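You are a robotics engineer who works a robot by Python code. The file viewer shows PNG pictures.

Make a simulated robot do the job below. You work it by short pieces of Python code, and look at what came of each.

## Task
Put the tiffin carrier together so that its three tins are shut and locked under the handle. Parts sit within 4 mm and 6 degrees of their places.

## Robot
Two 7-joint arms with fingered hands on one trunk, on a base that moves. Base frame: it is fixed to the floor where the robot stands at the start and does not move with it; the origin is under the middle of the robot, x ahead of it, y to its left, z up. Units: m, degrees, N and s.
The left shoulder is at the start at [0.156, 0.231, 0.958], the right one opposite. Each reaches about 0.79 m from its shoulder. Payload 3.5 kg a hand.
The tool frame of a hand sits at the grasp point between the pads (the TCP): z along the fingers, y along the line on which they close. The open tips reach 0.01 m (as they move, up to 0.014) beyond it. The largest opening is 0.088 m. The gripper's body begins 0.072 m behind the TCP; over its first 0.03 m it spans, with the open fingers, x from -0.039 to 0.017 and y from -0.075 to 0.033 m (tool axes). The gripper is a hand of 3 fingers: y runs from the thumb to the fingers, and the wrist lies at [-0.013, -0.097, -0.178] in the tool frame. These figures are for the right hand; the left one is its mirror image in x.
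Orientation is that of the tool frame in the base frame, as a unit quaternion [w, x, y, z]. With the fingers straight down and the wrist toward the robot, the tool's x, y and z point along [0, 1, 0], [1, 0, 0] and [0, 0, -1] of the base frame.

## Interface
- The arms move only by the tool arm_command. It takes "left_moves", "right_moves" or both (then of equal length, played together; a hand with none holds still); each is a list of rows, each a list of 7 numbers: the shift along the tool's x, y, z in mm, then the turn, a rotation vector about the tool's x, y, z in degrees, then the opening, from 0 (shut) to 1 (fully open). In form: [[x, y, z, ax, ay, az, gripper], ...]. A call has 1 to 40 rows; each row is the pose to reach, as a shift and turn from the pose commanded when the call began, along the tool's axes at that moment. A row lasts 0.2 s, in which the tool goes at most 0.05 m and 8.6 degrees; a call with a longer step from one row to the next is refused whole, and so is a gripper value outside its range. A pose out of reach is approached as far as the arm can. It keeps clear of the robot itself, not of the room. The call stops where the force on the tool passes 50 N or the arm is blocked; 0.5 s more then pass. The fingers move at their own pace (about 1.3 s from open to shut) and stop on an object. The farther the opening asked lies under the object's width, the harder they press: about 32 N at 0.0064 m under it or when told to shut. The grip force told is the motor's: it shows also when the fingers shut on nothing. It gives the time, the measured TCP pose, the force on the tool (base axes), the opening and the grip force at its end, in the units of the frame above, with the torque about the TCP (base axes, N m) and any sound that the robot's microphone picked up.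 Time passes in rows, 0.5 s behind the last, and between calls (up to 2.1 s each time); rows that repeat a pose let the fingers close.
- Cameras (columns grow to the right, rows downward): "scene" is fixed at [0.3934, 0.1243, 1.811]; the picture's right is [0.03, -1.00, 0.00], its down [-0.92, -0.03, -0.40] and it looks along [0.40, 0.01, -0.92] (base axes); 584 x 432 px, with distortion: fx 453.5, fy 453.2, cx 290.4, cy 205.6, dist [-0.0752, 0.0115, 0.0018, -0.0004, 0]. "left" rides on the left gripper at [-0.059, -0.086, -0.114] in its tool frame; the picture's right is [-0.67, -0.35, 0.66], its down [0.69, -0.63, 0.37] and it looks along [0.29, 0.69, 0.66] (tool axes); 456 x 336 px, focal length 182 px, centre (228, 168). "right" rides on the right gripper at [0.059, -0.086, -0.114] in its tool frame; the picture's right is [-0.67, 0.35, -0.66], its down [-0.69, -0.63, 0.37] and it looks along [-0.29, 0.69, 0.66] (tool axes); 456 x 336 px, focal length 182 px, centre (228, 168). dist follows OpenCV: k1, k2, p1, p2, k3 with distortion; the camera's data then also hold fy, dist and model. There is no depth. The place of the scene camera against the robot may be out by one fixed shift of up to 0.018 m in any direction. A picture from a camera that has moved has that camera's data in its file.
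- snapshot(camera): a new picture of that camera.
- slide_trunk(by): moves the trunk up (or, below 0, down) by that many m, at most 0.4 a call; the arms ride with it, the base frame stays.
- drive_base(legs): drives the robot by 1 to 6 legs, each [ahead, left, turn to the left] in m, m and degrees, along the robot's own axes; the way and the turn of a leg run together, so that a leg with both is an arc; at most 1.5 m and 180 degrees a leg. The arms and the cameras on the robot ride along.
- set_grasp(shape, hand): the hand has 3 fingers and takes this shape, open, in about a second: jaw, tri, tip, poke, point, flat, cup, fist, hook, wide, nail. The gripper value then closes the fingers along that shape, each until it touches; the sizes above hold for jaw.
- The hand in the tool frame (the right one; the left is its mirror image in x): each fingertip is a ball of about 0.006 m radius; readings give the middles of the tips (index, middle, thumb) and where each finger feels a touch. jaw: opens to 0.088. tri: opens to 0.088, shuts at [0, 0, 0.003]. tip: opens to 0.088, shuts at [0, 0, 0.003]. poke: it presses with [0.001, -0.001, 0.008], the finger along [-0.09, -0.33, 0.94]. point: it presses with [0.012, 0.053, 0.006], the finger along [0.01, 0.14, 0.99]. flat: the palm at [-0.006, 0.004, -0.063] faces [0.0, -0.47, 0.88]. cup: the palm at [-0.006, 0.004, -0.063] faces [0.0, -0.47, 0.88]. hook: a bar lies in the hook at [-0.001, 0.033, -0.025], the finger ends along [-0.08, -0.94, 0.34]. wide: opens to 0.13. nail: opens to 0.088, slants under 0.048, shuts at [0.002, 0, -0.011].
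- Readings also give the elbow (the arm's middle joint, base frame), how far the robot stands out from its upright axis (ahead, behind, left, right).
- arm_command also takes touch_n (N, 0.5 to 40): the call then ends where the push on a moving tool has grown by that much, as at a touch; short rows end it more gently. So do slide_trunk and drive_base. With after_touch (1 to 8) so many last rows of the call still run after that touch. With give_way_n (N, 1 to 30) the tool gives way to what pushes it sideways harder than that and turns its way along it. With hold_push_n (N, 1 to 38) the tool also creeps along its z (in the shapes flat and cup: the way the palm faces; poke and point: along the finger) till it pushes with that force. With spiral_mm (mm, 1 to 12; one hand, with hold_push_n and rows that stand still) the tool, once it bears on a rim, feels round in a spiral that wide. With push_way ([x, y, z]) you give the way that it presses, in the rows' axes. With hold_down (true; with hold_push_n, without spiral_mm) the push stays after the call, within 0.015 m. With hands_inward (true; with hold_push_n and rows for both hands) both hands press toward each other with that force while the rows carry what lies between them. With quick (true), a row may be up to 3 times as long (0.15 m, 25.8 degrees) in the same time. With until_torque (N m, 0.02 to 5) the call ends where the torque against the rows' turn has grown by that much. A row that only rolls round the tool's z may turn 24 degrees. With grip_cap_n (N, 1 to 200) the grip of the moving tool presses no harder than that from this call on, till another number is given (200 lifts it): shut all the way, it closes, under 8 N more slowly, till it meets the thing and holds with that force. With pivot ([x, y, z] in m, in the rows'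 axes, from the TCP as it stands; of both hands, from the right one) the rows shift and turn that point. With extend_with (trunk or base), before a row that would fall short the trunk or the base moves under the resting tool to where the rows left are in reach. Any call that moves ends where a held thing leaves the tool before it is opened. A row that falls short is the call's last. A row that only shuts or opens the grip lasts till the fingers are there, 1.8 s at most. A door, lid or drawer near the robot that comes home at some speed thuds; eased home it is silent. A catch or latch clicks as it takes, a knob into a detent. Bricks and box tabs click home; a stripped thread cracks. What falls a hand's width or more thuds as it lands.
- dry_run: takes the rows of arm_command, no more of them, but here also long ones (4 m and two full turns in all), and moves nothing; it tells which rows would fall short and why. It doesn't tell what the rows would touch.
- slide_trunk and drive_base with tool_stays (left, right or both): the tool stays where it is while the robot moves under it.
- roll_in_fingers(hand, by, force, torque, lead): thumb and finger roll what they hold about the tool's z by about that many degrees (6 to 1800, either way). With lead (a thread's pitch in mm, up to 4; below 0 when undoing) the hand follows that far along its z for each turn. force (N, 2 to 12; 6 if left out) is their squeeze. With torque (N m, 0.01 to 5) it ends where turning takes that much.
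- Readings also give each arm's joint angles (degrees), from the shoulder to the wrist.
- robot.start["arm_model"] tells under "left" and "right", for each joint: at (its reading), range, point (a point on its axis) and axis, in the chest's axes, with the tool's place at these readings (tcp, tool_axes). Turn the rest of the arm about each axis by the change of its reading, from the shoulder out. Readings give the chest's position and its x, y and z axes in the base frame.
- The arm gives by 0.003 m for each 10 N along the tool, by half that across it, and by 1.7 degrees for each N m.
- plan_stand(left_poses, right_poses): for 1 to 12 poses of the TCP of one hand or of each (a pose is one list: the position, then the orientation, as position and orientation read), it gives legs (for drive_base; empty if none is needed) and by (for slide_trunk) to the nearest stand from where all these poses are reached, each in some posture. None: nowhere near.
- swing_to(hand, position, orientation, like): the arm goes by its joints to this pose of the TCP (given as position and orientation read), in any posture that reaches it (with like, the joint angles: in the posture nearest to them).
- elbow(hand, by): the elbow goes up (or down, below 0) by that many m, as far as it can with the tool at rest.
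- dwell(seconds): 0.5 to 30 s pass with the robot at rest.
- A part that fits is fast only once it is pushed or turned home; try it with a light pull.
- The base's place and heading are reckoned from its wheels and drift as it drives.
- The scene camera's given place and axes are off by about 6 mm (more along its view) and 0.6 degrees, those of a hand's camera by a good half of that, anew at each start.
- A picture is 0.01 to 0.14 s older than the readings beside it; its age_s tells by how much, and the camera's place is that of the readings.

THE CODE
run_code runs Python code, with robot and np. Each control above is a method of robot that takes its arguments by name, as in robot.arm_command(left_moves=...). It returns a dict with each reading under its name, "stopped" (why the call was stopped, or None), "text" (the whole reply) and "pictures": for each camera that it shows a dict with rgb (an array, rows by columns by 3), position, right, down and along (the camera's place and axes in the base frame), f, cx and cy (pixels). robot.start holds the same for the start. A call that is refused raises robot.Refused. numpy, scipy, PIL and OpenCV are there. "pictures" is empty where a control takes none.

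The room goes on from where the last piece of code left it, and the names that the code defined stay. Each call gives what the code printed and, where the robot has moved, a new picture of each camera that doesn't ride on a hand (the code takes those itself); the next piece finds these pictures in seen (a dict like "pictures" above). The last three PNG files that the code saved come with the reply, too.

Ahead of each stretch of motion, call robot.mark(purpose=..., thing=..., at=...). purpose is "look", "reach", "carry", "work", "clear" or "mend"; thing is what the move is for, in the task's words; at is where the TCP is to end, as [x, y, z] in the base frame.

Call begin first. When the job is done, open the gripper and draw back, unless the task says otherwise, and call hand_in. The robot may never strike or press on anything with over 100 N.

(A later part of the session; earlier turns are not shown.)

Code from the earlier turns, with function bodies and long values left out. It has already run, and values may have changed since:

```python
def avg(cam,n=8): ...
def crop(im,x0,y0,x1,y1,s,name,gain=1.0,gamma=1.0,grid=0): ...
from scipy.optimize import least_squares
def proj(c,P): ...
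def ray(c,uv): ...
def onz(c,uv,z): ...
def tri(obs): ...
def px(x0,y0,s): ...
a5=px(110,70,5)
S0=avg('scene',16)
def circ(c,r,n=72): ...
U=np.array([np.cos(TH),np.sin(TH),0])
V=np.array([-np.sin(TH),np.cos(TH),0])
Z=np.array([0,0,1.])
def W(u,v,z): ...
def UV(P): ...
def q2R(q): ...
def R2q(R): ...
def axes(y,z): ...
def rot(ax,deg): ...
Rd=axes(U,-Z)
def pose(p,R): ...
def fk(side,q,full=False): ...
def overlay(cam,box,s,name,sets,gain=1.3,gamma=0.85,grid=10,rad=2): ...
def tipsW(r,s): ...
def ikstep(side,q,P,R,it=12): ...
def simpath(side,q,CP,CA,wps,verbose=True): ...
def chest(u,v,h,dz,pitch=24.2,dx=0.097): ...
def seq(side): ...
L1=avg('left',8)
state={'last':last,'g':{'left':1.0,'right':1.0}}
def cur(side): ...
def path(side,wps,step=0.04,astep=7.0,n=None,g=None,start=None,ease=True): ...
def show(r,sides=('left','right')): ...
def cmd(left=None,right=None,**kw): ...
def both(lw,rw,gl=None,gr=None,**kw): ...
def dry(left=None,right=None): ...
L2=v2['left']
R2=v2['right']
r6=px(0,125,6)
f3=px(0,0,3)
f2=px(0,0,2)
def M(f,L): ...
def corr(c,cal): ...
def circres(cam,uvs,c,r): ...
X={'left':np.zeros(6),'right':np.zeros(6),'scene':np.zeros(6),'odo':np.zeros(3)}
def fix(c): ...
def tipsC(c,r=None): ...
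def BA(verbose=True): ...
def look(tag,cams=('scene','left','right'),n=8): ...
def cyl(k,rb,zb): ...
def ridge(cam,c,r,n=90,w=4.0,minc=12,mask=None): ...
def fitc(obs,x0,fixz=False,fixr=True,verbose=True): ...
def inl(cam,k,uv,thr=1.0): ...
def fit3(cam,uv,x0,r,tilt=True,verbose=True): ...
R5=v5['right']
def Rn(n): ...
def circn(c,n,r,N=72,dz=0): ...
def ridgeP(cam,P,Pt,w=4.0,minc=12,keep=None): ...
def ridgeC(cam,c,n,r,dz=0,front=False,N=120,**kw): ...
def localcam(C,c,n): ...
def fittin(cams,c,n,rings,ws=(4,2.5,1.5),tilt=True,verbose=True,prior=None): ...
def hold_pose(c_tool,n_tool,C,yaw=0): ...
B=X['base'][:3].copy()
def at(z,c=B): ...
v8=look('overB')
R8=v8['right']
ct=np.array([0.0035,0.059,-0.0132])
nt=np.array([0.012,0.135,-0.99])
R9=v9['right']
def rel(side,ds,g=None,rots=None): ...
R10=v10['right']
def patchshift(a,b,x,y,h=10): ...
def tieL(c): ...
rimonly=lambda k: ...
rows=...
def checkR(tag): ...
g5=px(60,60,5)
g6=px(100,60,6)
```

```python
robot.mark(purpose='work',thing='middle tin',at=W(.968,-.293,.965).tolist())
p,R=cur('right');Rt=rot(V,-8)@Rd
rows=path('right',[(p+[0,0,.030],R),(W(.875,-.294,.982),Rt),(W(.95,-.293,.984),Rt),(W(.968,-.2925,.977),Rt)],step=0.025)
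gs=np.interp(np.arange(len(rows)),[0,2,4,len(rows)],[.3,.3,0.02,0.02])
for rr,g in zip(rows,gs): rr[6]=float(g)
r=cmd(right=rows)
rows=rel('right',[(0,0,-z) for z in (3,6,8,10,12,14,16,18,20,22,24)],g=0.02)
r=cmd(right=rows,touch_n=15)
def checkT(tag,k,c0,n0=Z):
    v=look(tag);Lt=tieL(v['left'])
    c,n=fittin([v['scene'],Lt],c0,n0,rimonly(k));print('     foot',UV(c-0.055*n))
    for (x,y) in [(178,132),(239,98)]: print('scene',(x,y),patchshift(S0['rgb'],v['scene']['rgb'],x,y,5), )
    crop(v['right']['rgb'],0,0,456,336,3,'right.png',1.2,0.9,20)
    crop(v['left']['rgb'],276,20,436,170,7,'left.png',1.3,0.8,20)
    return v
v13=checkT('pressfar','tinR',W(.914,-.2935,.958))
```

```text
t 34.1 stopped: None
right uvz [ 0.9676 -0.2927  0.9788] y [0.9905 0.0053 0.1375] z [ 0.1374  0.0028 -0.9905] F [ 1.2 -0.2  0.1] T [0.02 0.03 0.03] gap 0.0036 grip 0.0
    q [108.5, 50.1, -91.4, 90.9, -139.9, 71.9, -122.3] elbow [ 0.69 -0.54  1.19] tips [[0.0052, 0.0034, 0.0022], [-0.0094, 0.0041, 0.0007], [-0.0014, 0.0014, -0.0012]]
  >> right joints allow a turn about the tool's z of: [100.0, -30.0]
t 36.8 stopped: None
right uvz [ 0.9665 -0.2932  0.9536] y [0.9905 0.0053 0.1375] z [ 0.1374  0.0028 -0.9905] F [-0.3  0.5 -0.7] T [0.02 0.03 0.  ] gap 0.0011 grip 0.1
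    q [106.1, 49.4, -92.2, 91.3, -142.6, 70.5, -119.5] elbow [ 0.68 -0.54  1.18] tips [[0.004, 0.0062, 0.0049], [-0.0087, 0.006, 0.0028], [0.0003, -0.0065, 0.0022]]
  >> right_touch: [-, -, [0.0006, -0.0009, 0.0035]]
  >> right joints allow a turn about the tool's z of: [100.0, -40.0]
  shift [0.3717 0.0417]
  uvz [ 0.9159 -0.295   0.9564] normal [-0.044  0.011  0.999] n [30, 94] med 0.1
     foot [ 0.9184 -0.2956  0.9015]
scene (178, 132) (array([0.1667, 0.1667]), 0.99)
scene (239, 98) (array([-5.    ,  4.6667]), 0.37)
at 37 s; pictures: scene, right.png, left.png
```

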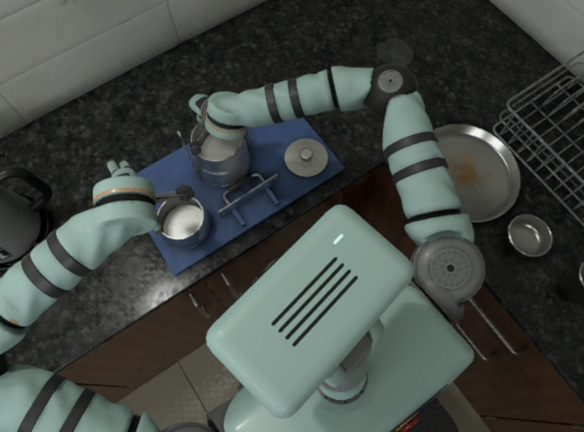

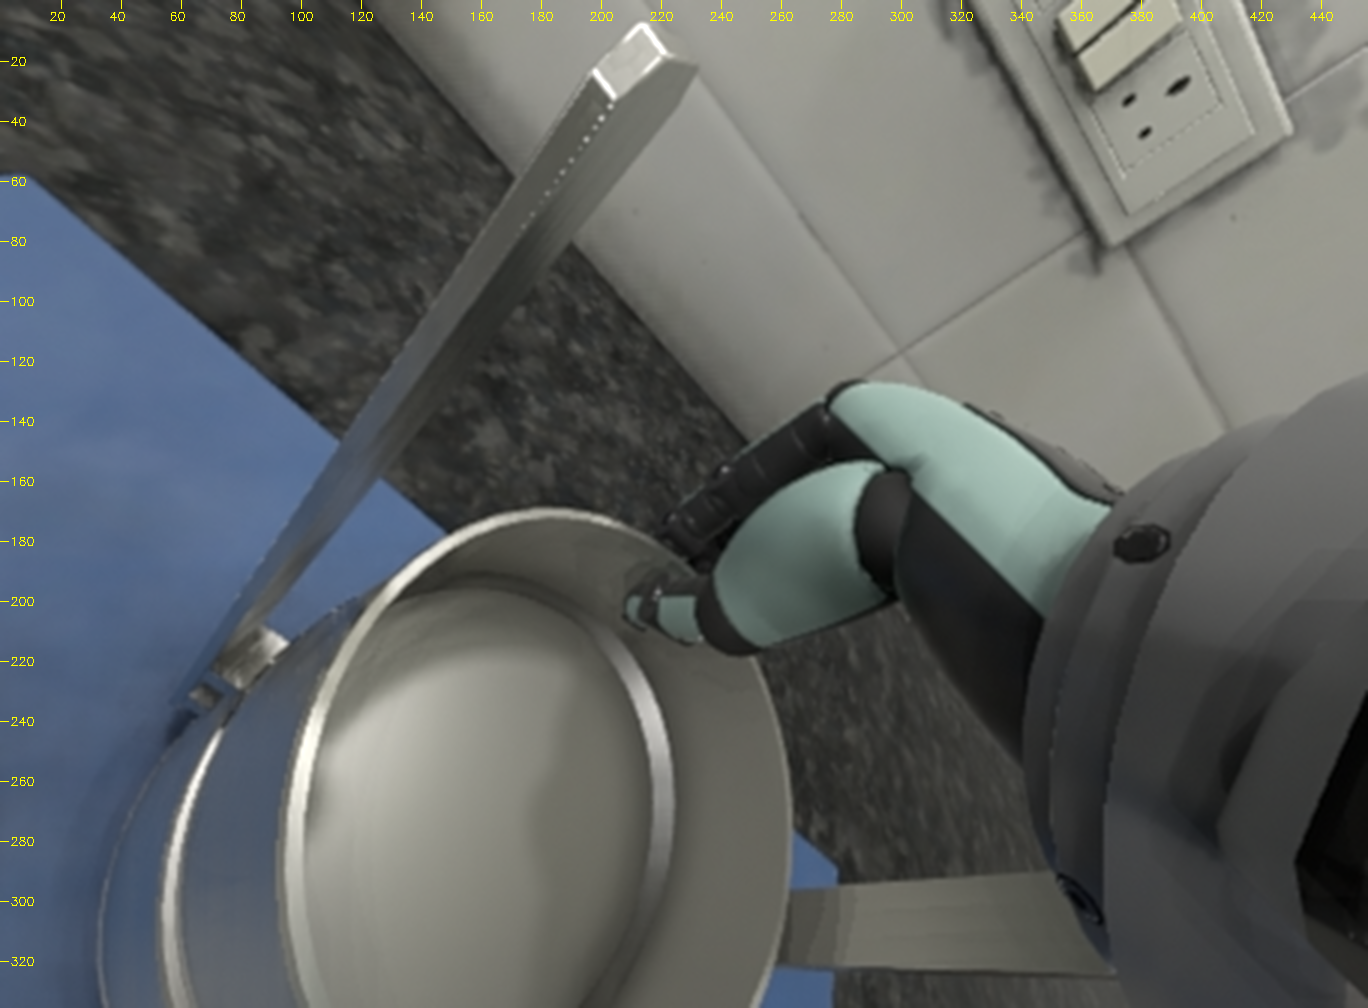

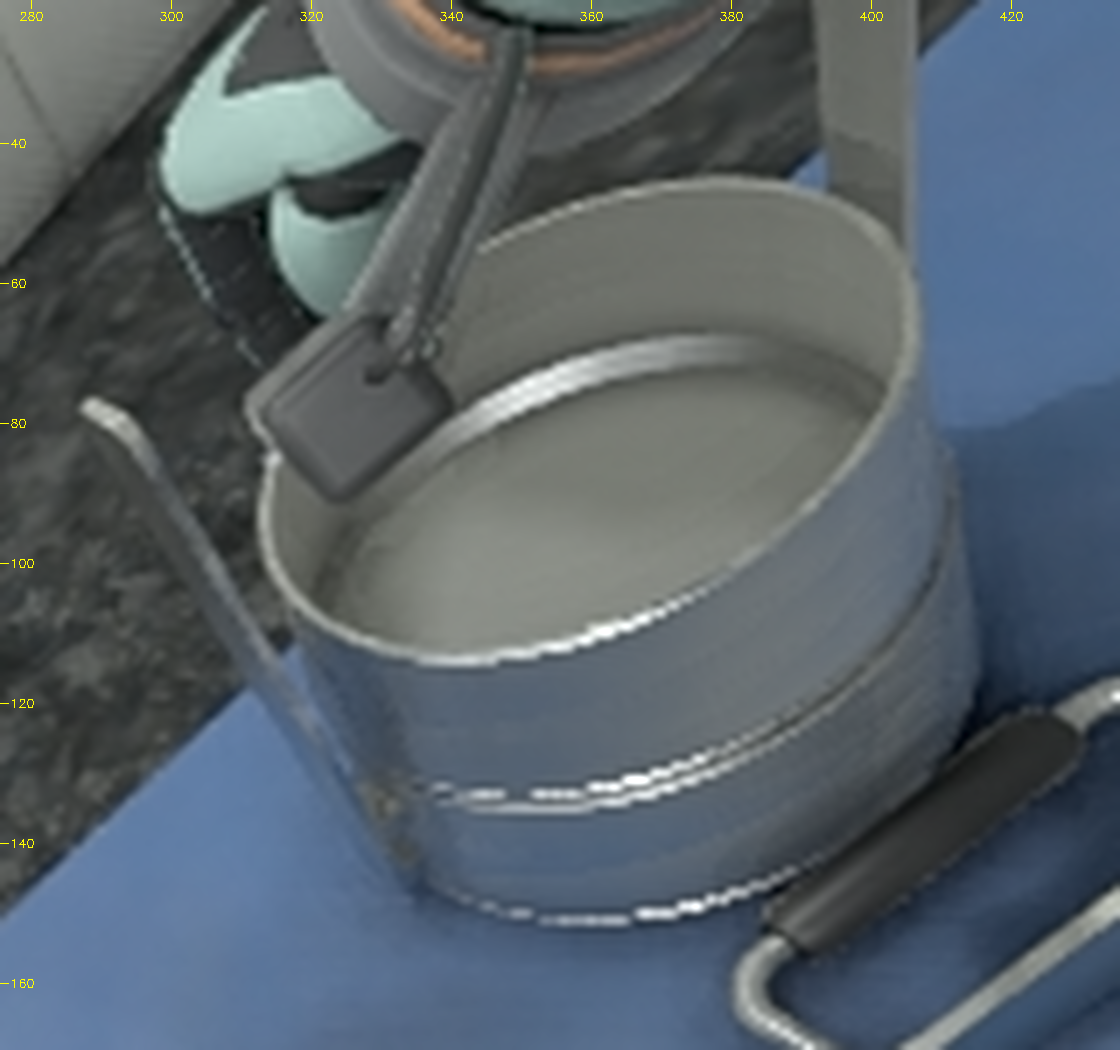

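```python
r=cmd(right=[[0,0,0,0,0,0,0.0]])
rows=rel('right',[(0,0,-z) for z in (1.5,3,4.5,6,7.5,9,10.5,12)],g=0.0)
r=cmd(right=rows,touch_n=15)
v14=checkT('pressfar2','tinR',W(.914,-.2935,.958))
```

```text
t 37.6 stopped: None
right uvz [ 0.9666 -0.2932  0.9535] y [0.9898 0.0036 0.1427] z [ 0.1427  0.001  -0.9898] F [ 0.1 -0.2  0.7] T [-0.02 -0.02 -0.05] gap 0.0 grip 31.6
    q [106.1, 49.4, -92.2, 91.4, -142.8, 70.5, -119.4] elbow [ 0.68 -0.54  1.18] tips [[0.0052, 0.0045, 0.0032], [-0.0098, 0.0041, 0.0014], [-0.0013, -0.004, 0.0012]]
  >> left_mean force: [0.06, 0.04, 0.15]
  >> right_mean force: [0.24, -0.07, 0.09]
  >> right_touch: [[0.0061, 0.0012, 0.003], [-0.0084, 0.0011, 0.0023], [-0.0001, -0.0012, 0.0016]]
  >> right joints allow a turn about the tool's z of: [100.0, -40.0]
t 39.8 stopped: stopped in row 8 (right hand): the force on the tool changed by as much as was asked; the commanded pose now lies on the row's line, as far along as the tool got
right uvz [ 0.9685 -0.2938  0.9523] y [0.9898 0.0036 0.1427] z [ 0.1427  0.001  -0.9898] F [0.5 0.1 2.3] T [ 0.02 -0.02  0.  ] gap 0.0 grip 32.2
    q [105.9, 49.1, -92.2, 90.7, -142.7, 70.1, -119.5] elbow [ 0.69 -0.54  1.18] tips [[0.0052, 0.0045, 0.0032], [-0.0078, 0.0043, 0.0016], [-0.0013, -0.004, 0.0012]]
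  >> right_touch: [[0.0041, 0.0011, 0.0031], [-0.0086, 0.0008, 0.0021], [0.0002, 0.0006, 0.0011]]
  >> right joints allow a turn about the tool's z of: [100.0, -40.0]
  >> stopped in row 8 (right hand): the force on the tool changed by as much as was asked; the commanded pose now lies on the row's line, as far along as the tool got
  shift [0.4133 0.    ]
  uvz [ 0.9187 -0.2957  0.9589] normal [-0.0055  0.0074  1.    ] n [39, 96] med 0.12
     foot [ 0.919  -0.2962  0.9039]
scene (178, 132) (array([0.3333, 0.1667]), 0.99)
scene (239, 98) (array([-4.    ,  4.8333]), 0.38)
at 40 s; pictures: scene, right.png, left.png
```

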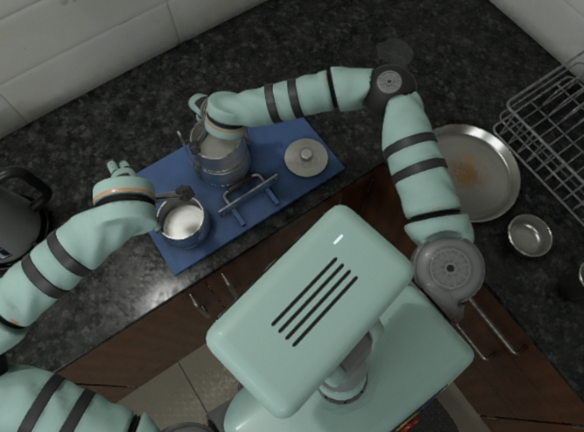

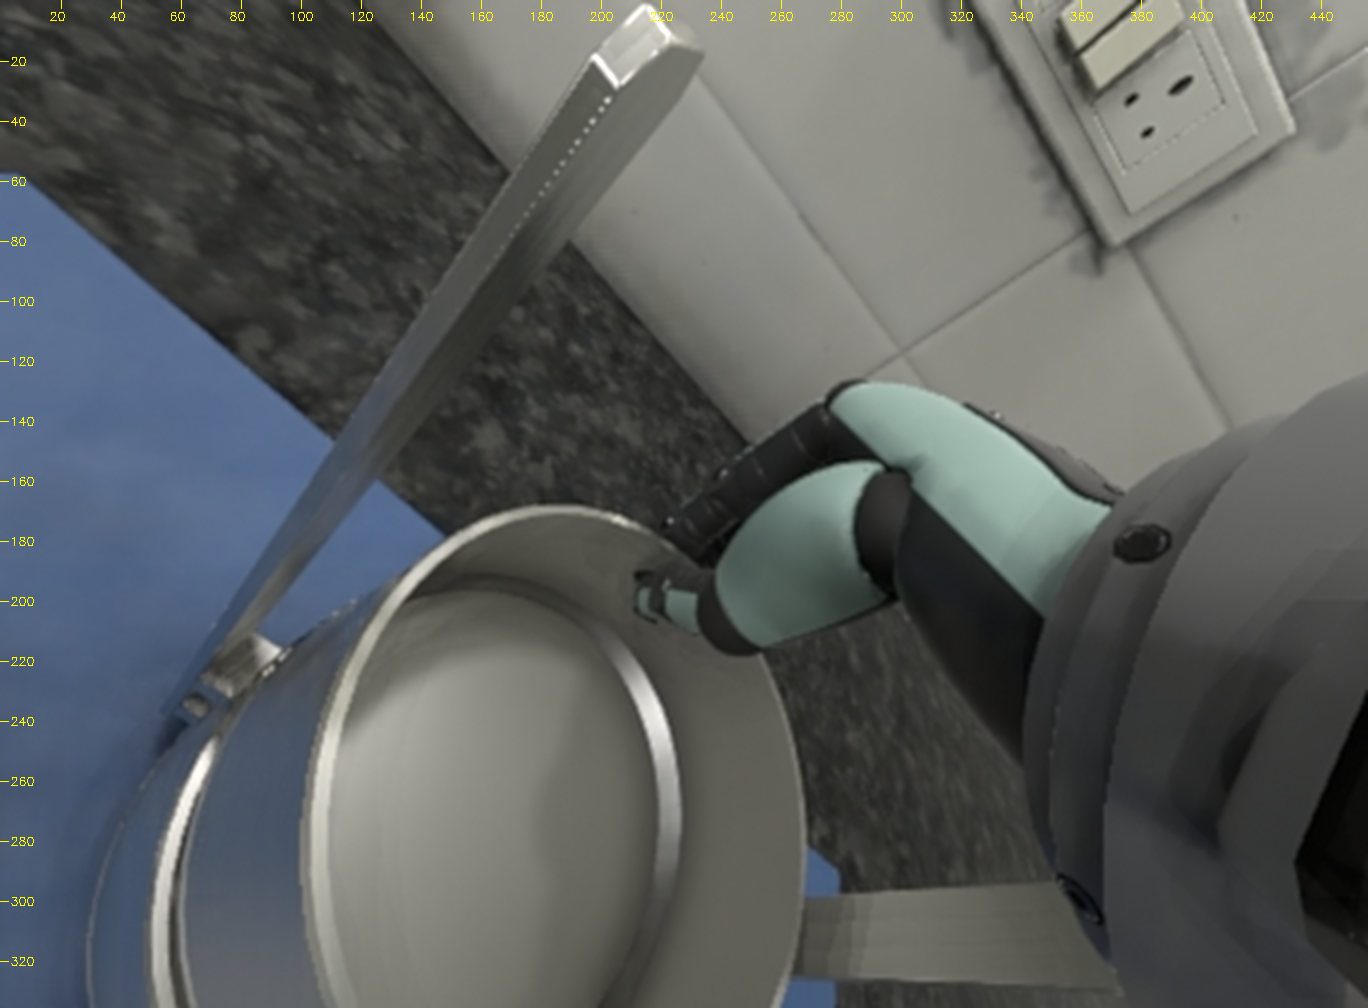

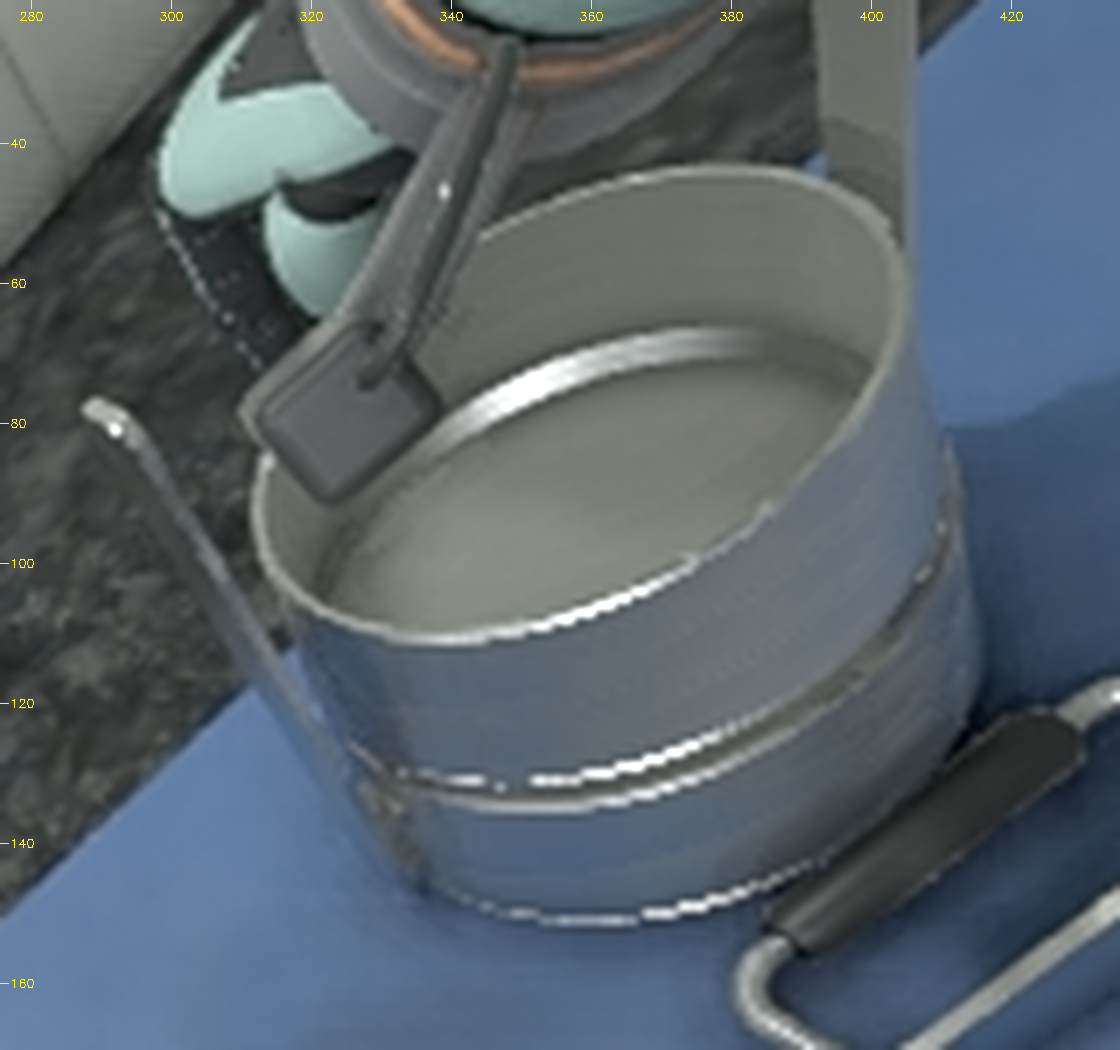

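```python
R13=v13['right'];R14=v14['right']
for Rr,c0,n0 in ((R13,W(.913,-.2938,.9592),Z-0.03*U),(R14,W(.917,-.294,.96),Z)):
    c,n=fittin([Rr],c0,n0,rimonly('tinR'),ws=(6,4,3));print('     shoulder',UV(c-0.05*n))
    sets=[circn(c,n,X['tinR'][3]),circn(c,n,.061,dz=-.05),np.array([X['upL'],X['upR']]),circ(B,X['base'][3]),circ(B-[0,0,.05],.0644)]
    overlay(corr(Rr,X),(20,150,290,336),5,'a.png' if Rr is R13 else 'b.png',sets,1.3,0.8,20,rad=1)
crop(R14['rgb'],20,190,130,336,9,'c.png',1.3,0.8,10);
```

```text
uvz [ 0.9142 -0.2961  0.9603] normal [-0.0367  0.0017  0.9993] n [69] med 0.06
     shoulder [ 0.916  -0.2962  0.9103]
  uvz [ 0.9164 -0.2962  0.9627] normal [-0.0021 -0.0107  0.9999] n [66] med 0.06
     shoulder [ 0.9165 -0.2956  0.9127]
at 40 s; pictures: a.png, b.png, c.png
```

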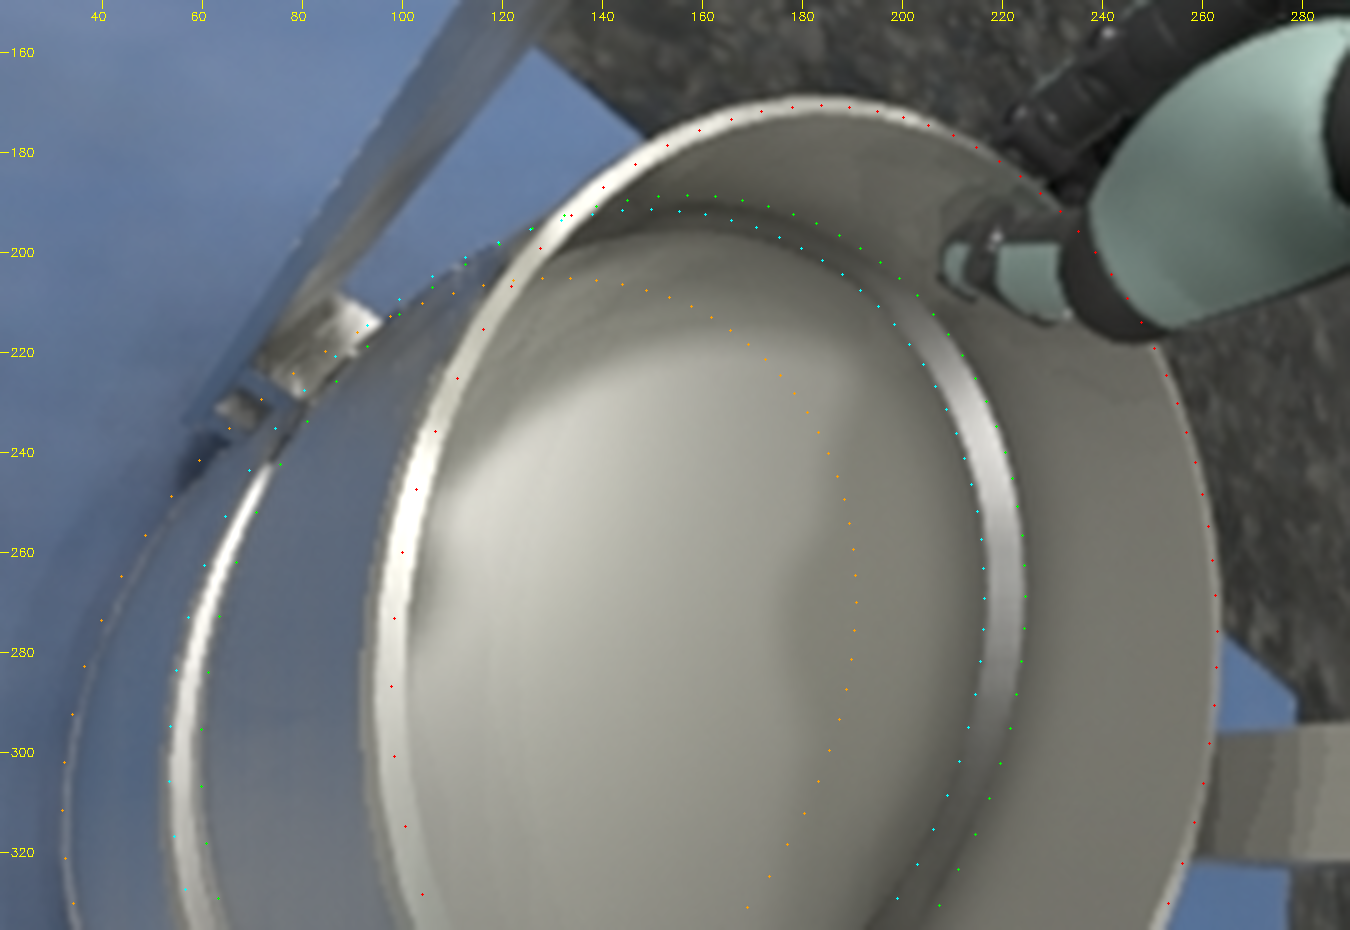

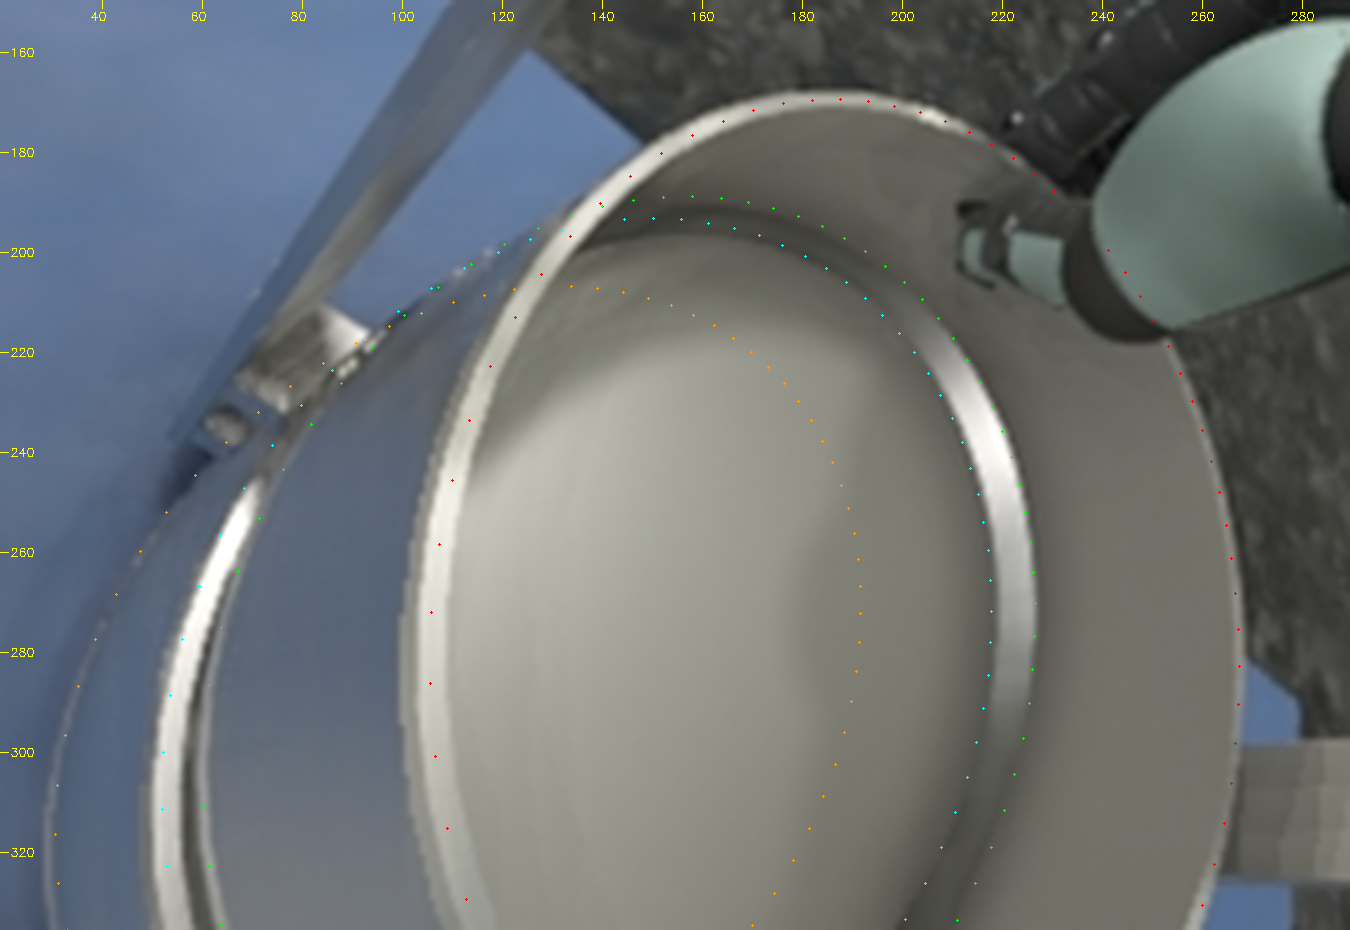

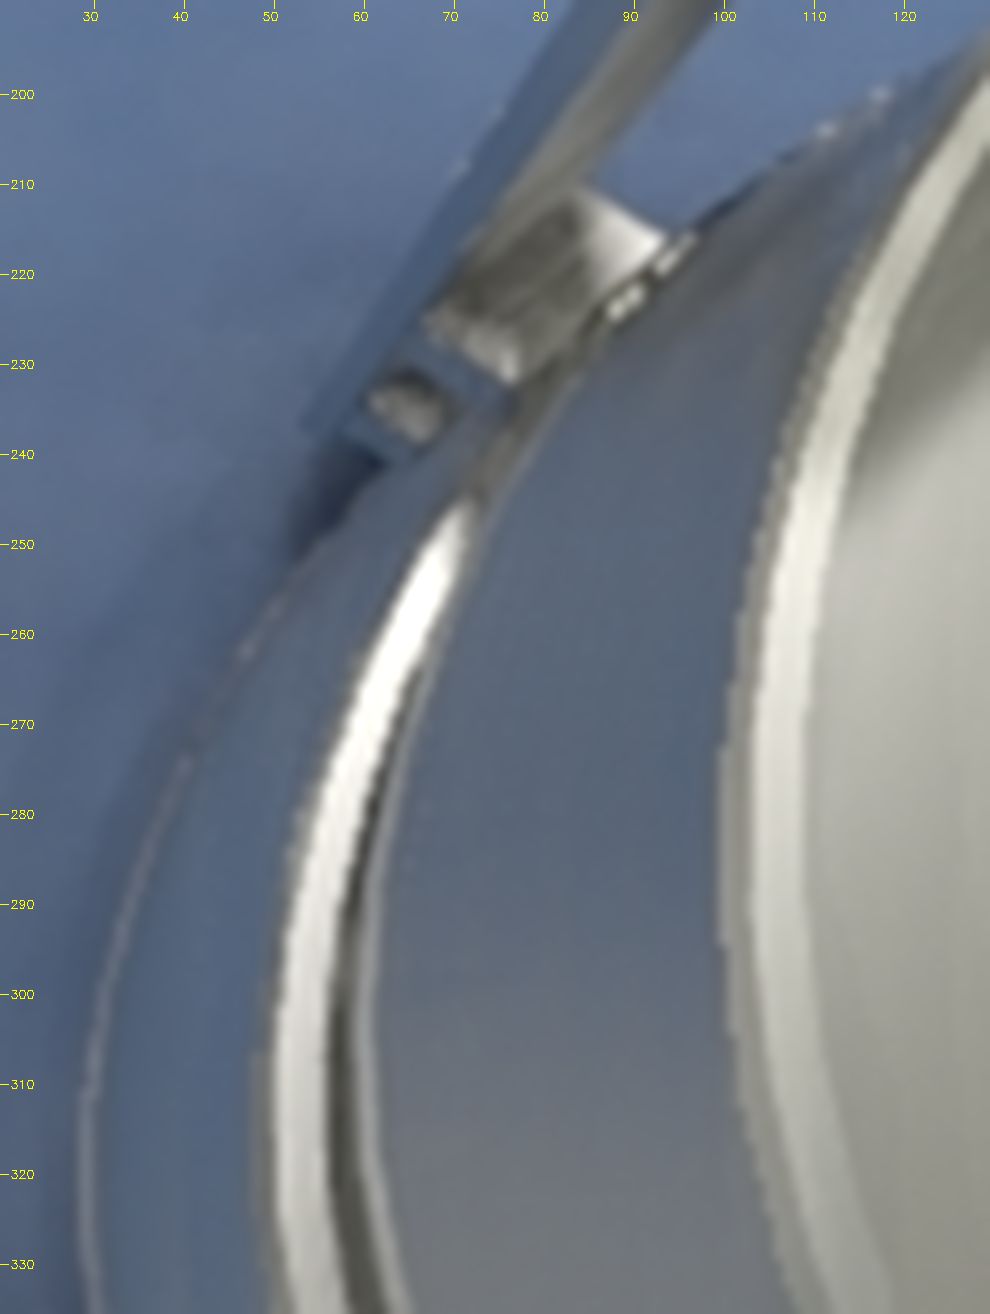

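```python
c9=px(20,190,9);C14=corr(R14,X)
bo=[(262,1300),(253,1200),(252,1100),(262,960),(290,840),(335,715),(390,600),(450,500)]
bi=[(345,1320),(330,1200),(326,1100),(330,980),(352,860),(385,740),(430,620)]
sh=[(380,1320),(362,1200),(355,1100),(357,1000),(376,870),(412,730),(455,590),(500,480),(560,380),(640,305),(740,195),(830,128),(900,82)]
def circfit(P,r=None):
    f=(lambda y:np.linalg.norm(P[:,:2]-y[:2],axis=1)-(r or y[2]))
    s=least_squares(f,[.915,-.293,.06][:2 if r else 3]);return s.x,np.round(s.fun*1000,1)
for nm,L,z,r in (('base outer',bo,.904,.0613),('base inner',bi,.905,.0583),('shoulder',sh,.912,.061)):
    P=np.array([UV(onz(C14,c9(*q),z)) for q in L]);d=P[:,:2]-UV(B)[:2]
    print(nm,'ang',np.round(np.degrees(np.arctan2(d[:,1],d[:,0]))),'rad',np.round(np.linalg.norm(d,axis=1)*1000,1));print('   ',circfit(P),circfit(P,r))
```

```text
base outer ang [147. 143. 138. 132. 126. 120. 113. 107.] rad [61.9 61.6 61.4 61.3 60.9 60.5 60.1 59.8]
    (array([ 0.911 , -0.2928,  0.0587]), array([ 0.1, -0.1, -0.1,  0.1,  0.1, -0. , -0. ,  0. ])) (array([ 0.9126, -0.295 ]), array([-0. , -0.1, -0.1,  0.1,  0.1,  0. , -0. , -0.1]))
base inner ang [150. 144. 140. 134. 128. 121. 115.] rad [59.3 58.8 58.5 58.3 58.  57.8 57.8]
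    (array([ 0.9178, -0.3004,  0.0658]), array([ 0. , -0.1, -0. ,  0.1, -0. , -0. ,  0. ])) (array([ 0.9129, -0.2946]), array([ 0.2, -0.1, -0.1, -0. , -0.1, -0. ,  0.2]))
shoulder ang [150. 145. 140. 135. 129. 122. 114. 107. 101.  95.  85.  77.  71.] rad [58.8 58.4 58.1 58.  57.7 57.4 57.8 58.4 58.7 57.8 58.6 58.8 59.3]
    (array([ 0.9169, -0.2971,  0.0626]), array([ 0.2,  0. , -0. , -0.1, -0.3, -0.4, -0. ,  0.5,  0.7, -0.4, -0. , -0.2,  0. ])) (array([ 0.9163, -0.2955]), array([ 0.4,  0.1,  0. , -0.1, -0.3, -0.5, -0.2,  0.3,  0.6, -0.5,  0. , -0. ,  0.3]))
at 40 s; pictures: none, as the robot has not moved
```

```python
robot.mark(purpose='mend',thing='middle tin',at=W(.964,-.2935,.948).tolist())
rows=rel('right',[(0,0,2),(-0.5,0,4),(-2.2,0.2,4.2),(-4,0.4,4)]+[(-4,0.4,z) for z in (2,0,-2,-4,-6,-8,-10,-12,-14)],g=0.0)
r=cmd(right=rows,touch_n=12)
v15=checkT('retry','tinR',W(.914,-.2935,.957))
R15=v15['right']
c,n=fittin([R15],W(.914,-.295,.957),Z,rimonly('tinR'),ws=(6,4,3));print('     shoulder',UV(c-0.05*n))
```

```text
t 42.9 stopped: stopped in row 13 (right hand): the force on the tool changed by as much as was asked; the commanded pose now lies on the row's line, as far along as the tool got
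right uvz [ 0.963  -0.291   0.9479] y [0.9889 0.0096 0.1481] z [ 0.148   0.0041 -0.989 ] F [0.5 0.3 3.4] T [ 0.01 -0.05 -0.01] gap 0.0 grip 31.7
    q [105.6, 49.3, -92.6, 92.2, -144.2, 70.2, -117.8] elbow [ 0.69 -0.54  1.18] tips [[0.0052, 0.0045, 0.0032], [-0.0105, 0.0039, 0.0017], [0.0003, -0.0036, 0.0009]]
  >> right_touch: [[0.0054, 0.001, 0.0029], [-0.0114, 0.0005, 0.0026], [0.0002, 0.0002, 0.0018]]
  >> right joints allow a turn about the tool's z of: [100.0, -40.0]
  >> stopped in row 13 (right hand): the force on the tool changed by as much as was asked; the commanded pose now lies on the row's line, as far along as the tool got
  shift [0.205 0.   ]
  uvz [ 0.9141 -0.2941  0.9542] normal [-0.0039  0.007   1.    ] n [48, 101] med 0.16
     foot [ 0.9143 -0.2944  0.8992]
scene (178, 132) (array([0.5, 1. ]), 0.99)
scene (239, 98) (array([ 5. , -1.5]), 0.34)
  uvz [ 0.9123 -0.2951  0.9598] normal [ 0.0011 -0.0112  0.9999] n [68] med 0.08
     shoulder [ 0.9122 -0.2945  0.9098]
at 43 s; pictures: scene, right.png, left.png
```

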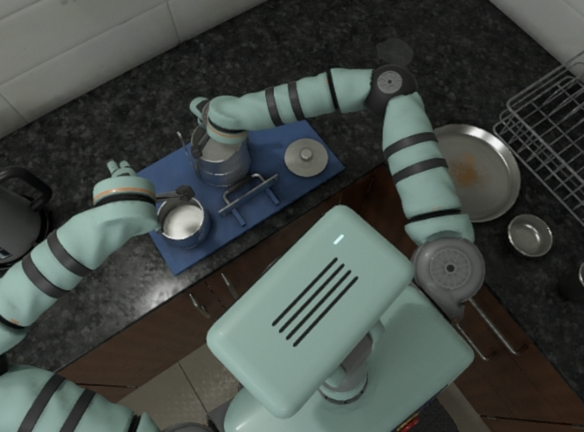

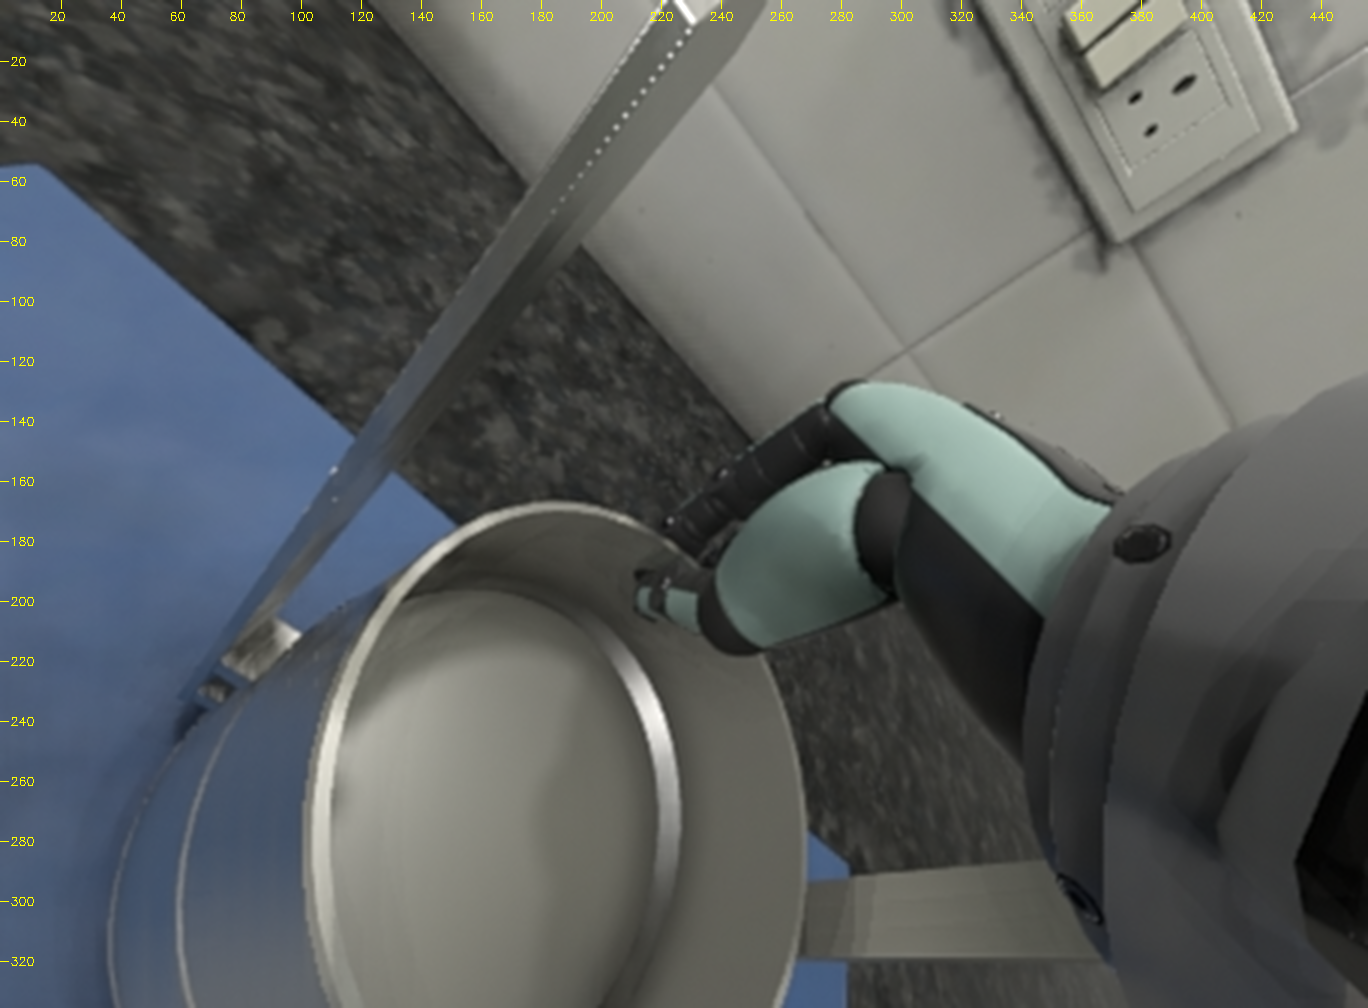

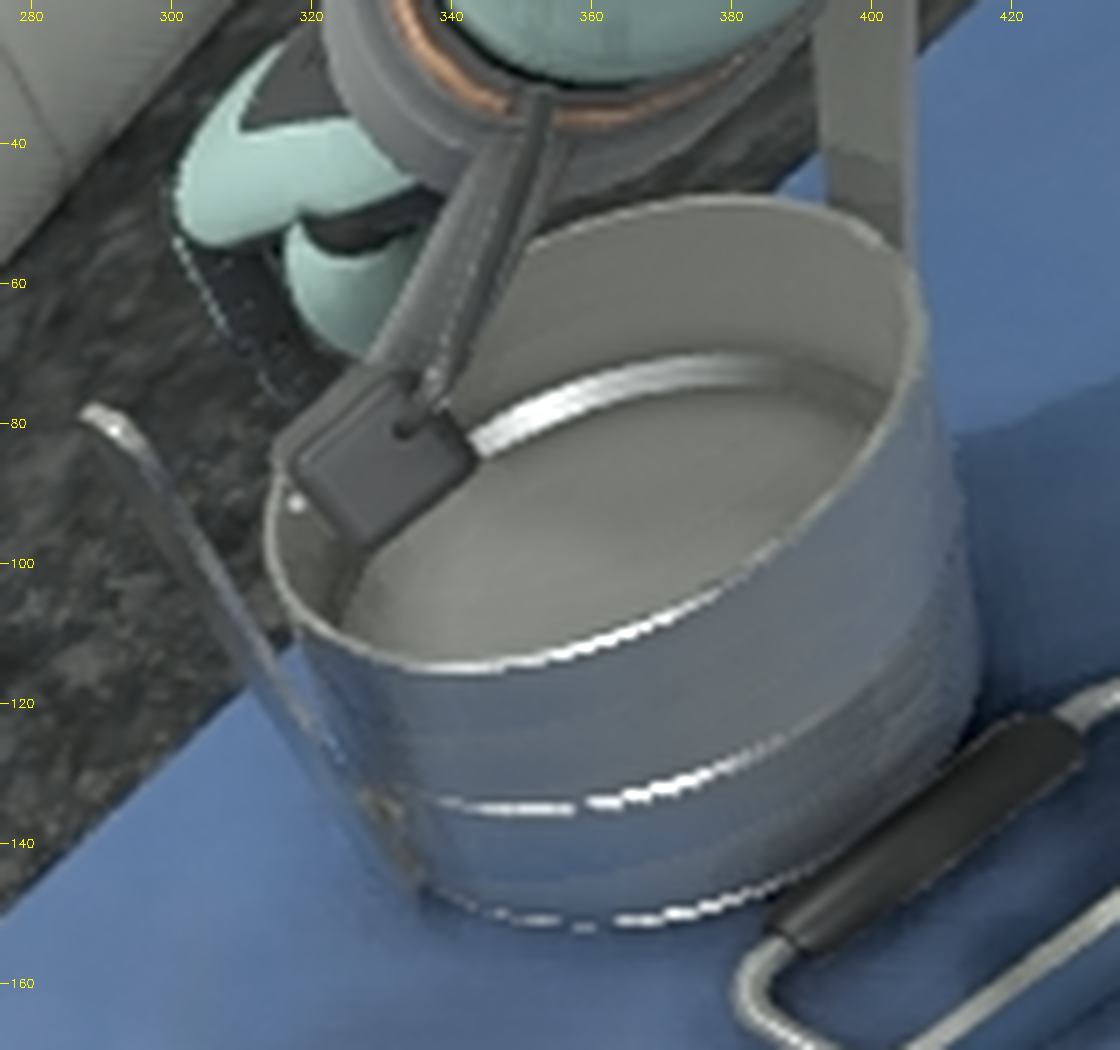

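```python
robot.mark(purpose='clear',thing='middle tin',at=W(.81,-.495,1.03).tolist())
cmd(right=[[0,0,0,0,0,0,0.22]])
state['last']=robot.set_grasp(shape='jaw',hand='left');state['g']['left']=1.0
p,R=cur('right')
rw=[(p+W(-.004,-.002,.035),R),(W(.93,-.30,1.05),R),(W(.86,-.35,1.075),Rd),(W(.81,-.495,1.03),Rd)]
lw=[(W(.776,-.135,.99),Rd),(W(.772,-.1402,.935),Rd)]
l,r_=both(lw,rw,gl=0.5,gr=0.6,step=0.035)
for i,rr in enumerate(r_): rr[6]=float(np.interp(i,[0,4,len(r_)-1],[.22,.22,.6]))
dry(l,r_)
robot.mark(purpose='reach',thing='top tin (left hand), lid (right hand)',at=W(.772,-.1402,.935).tolist())
cmd(l,r_)
v16=look('preL');L16=v16['left'];R16=v16['right']
print('tinL',end='');c,n=fittin([L16],X['tinL'],Z,rimonly('tinL'),tilt=False);p,R=L16['tcp'];print('   tool',R.T@(c-p))
print('mid',end='');cm,nm=fittin([v16['scene'],L16,R16],W(.913,-.294,.956),Z,rimonly('tinR'))
sets=[circ(X['tinL'][:3],X['tinL'][3]),circn(cm,nm,X['tinR'][3]),np.array([X['upL'],X['upR']])]
overlay(corr(L16,X),(0,0,456,336),3,'left.png',sets,1.2,0.85,20,rad=1)
overlay(corr(R16,X),(0,0,456,336),3,'right.png',sets,1.2,0.85,20,rad=1)
```

```text
t 44.0 stopped: None
right uvz [ 0.963  -0.2929  0.9449] y [0.9909 0.0064 0.1347] z [ 0.1347 -0.0007 -0.9909] F [-0.5 -0.2 -0.5] T [0.01 0.   0.03] gap 0.0179 grip 0.1
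    q [105.7, 49.1, -92.6, 91.8, -143.2, 70.3, -118.6] elbow [ 0.69 -0.54  1.18] tips [[0.0049, 0.016, 0.0028], [-0.0111, 0.0151, 0.0025], [-0.0003, -0.0156, 0.0021]]
  >> left_mean force: [0.17, -0.17, -0.26]
  >> right_mean force: [0.02, 0.16, 1.71]
  >> right joints allow a turn about the tool's z of: [100.0, -40.0]
every row is in reach
left fingertips at the last pose, as now bent (base frame): [[0.749, 0.369, 0.933], [0.741, 0.381, 0.932], [0.665, 0.314, 0.934]]
right fingertips at the last pose, as now bent (base frame): [[0.956, 0.094, 1.027], [0.964, 0.083, 1.027], [0.933, 0.071, 1.029]]
t 49.3 stopped: None
left uvz [ 0.7719 -0.1402  0.9359] y [1.     0.0037 0.    ] z [ 0.  0. -1.] F [0.2 0.2 0.1] T [ 0.01 -0.01 -0.01] gap 0.0432 grip 0.1
    q [94.8, 49.8, -74.4, 127.6, 91.0, -111.4, 134.5] elbow [0.68 0.16 1.14] tips [[-0.0055, 0.0278, 0.003], [0.0093, 0.0282, 0.0036], [0.0001, -0.0287, 0.0033]]
right uvz [ 0.8109 -0.4958  1.0311] y [1.     0.001  0.0045] z [ 0.0044  0.0045 -1.    ] F [-0.7 -0.3 -0.1] T [ 0.   -0.03  0.02] gap 0.0518 grip 0.2
    q [112.7, 98.7, -90.4, 125.2, -121.7, 73.7, -143.4] elbow [ 0.5  -0.7   1.22] tips [[0.005, 0.0321, 0.0035], [-0.0096, 0.0314, 0.0035], [-0.0005, -0.0327, 0.0026]]
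  >> left joints allow a turn about the tool's z of: [150.0, -30.0]
  >> right joints allow a turn about the tool's z of: [350.0, -20.0]
tinL  uvz [ 0.8275 -0.1374  0.9079] normal [0. 0. 1.] n [70] med 0.06
   tool [0.0025 0.0556 0.028 ]
mid  uvz [ 0.911  -0.2924  0.9603] normal [0.0241 0.0005 0.9997] n [92, 30, 82] med 0.25
at 49 s; pictures: scene, left.png, right.png
```

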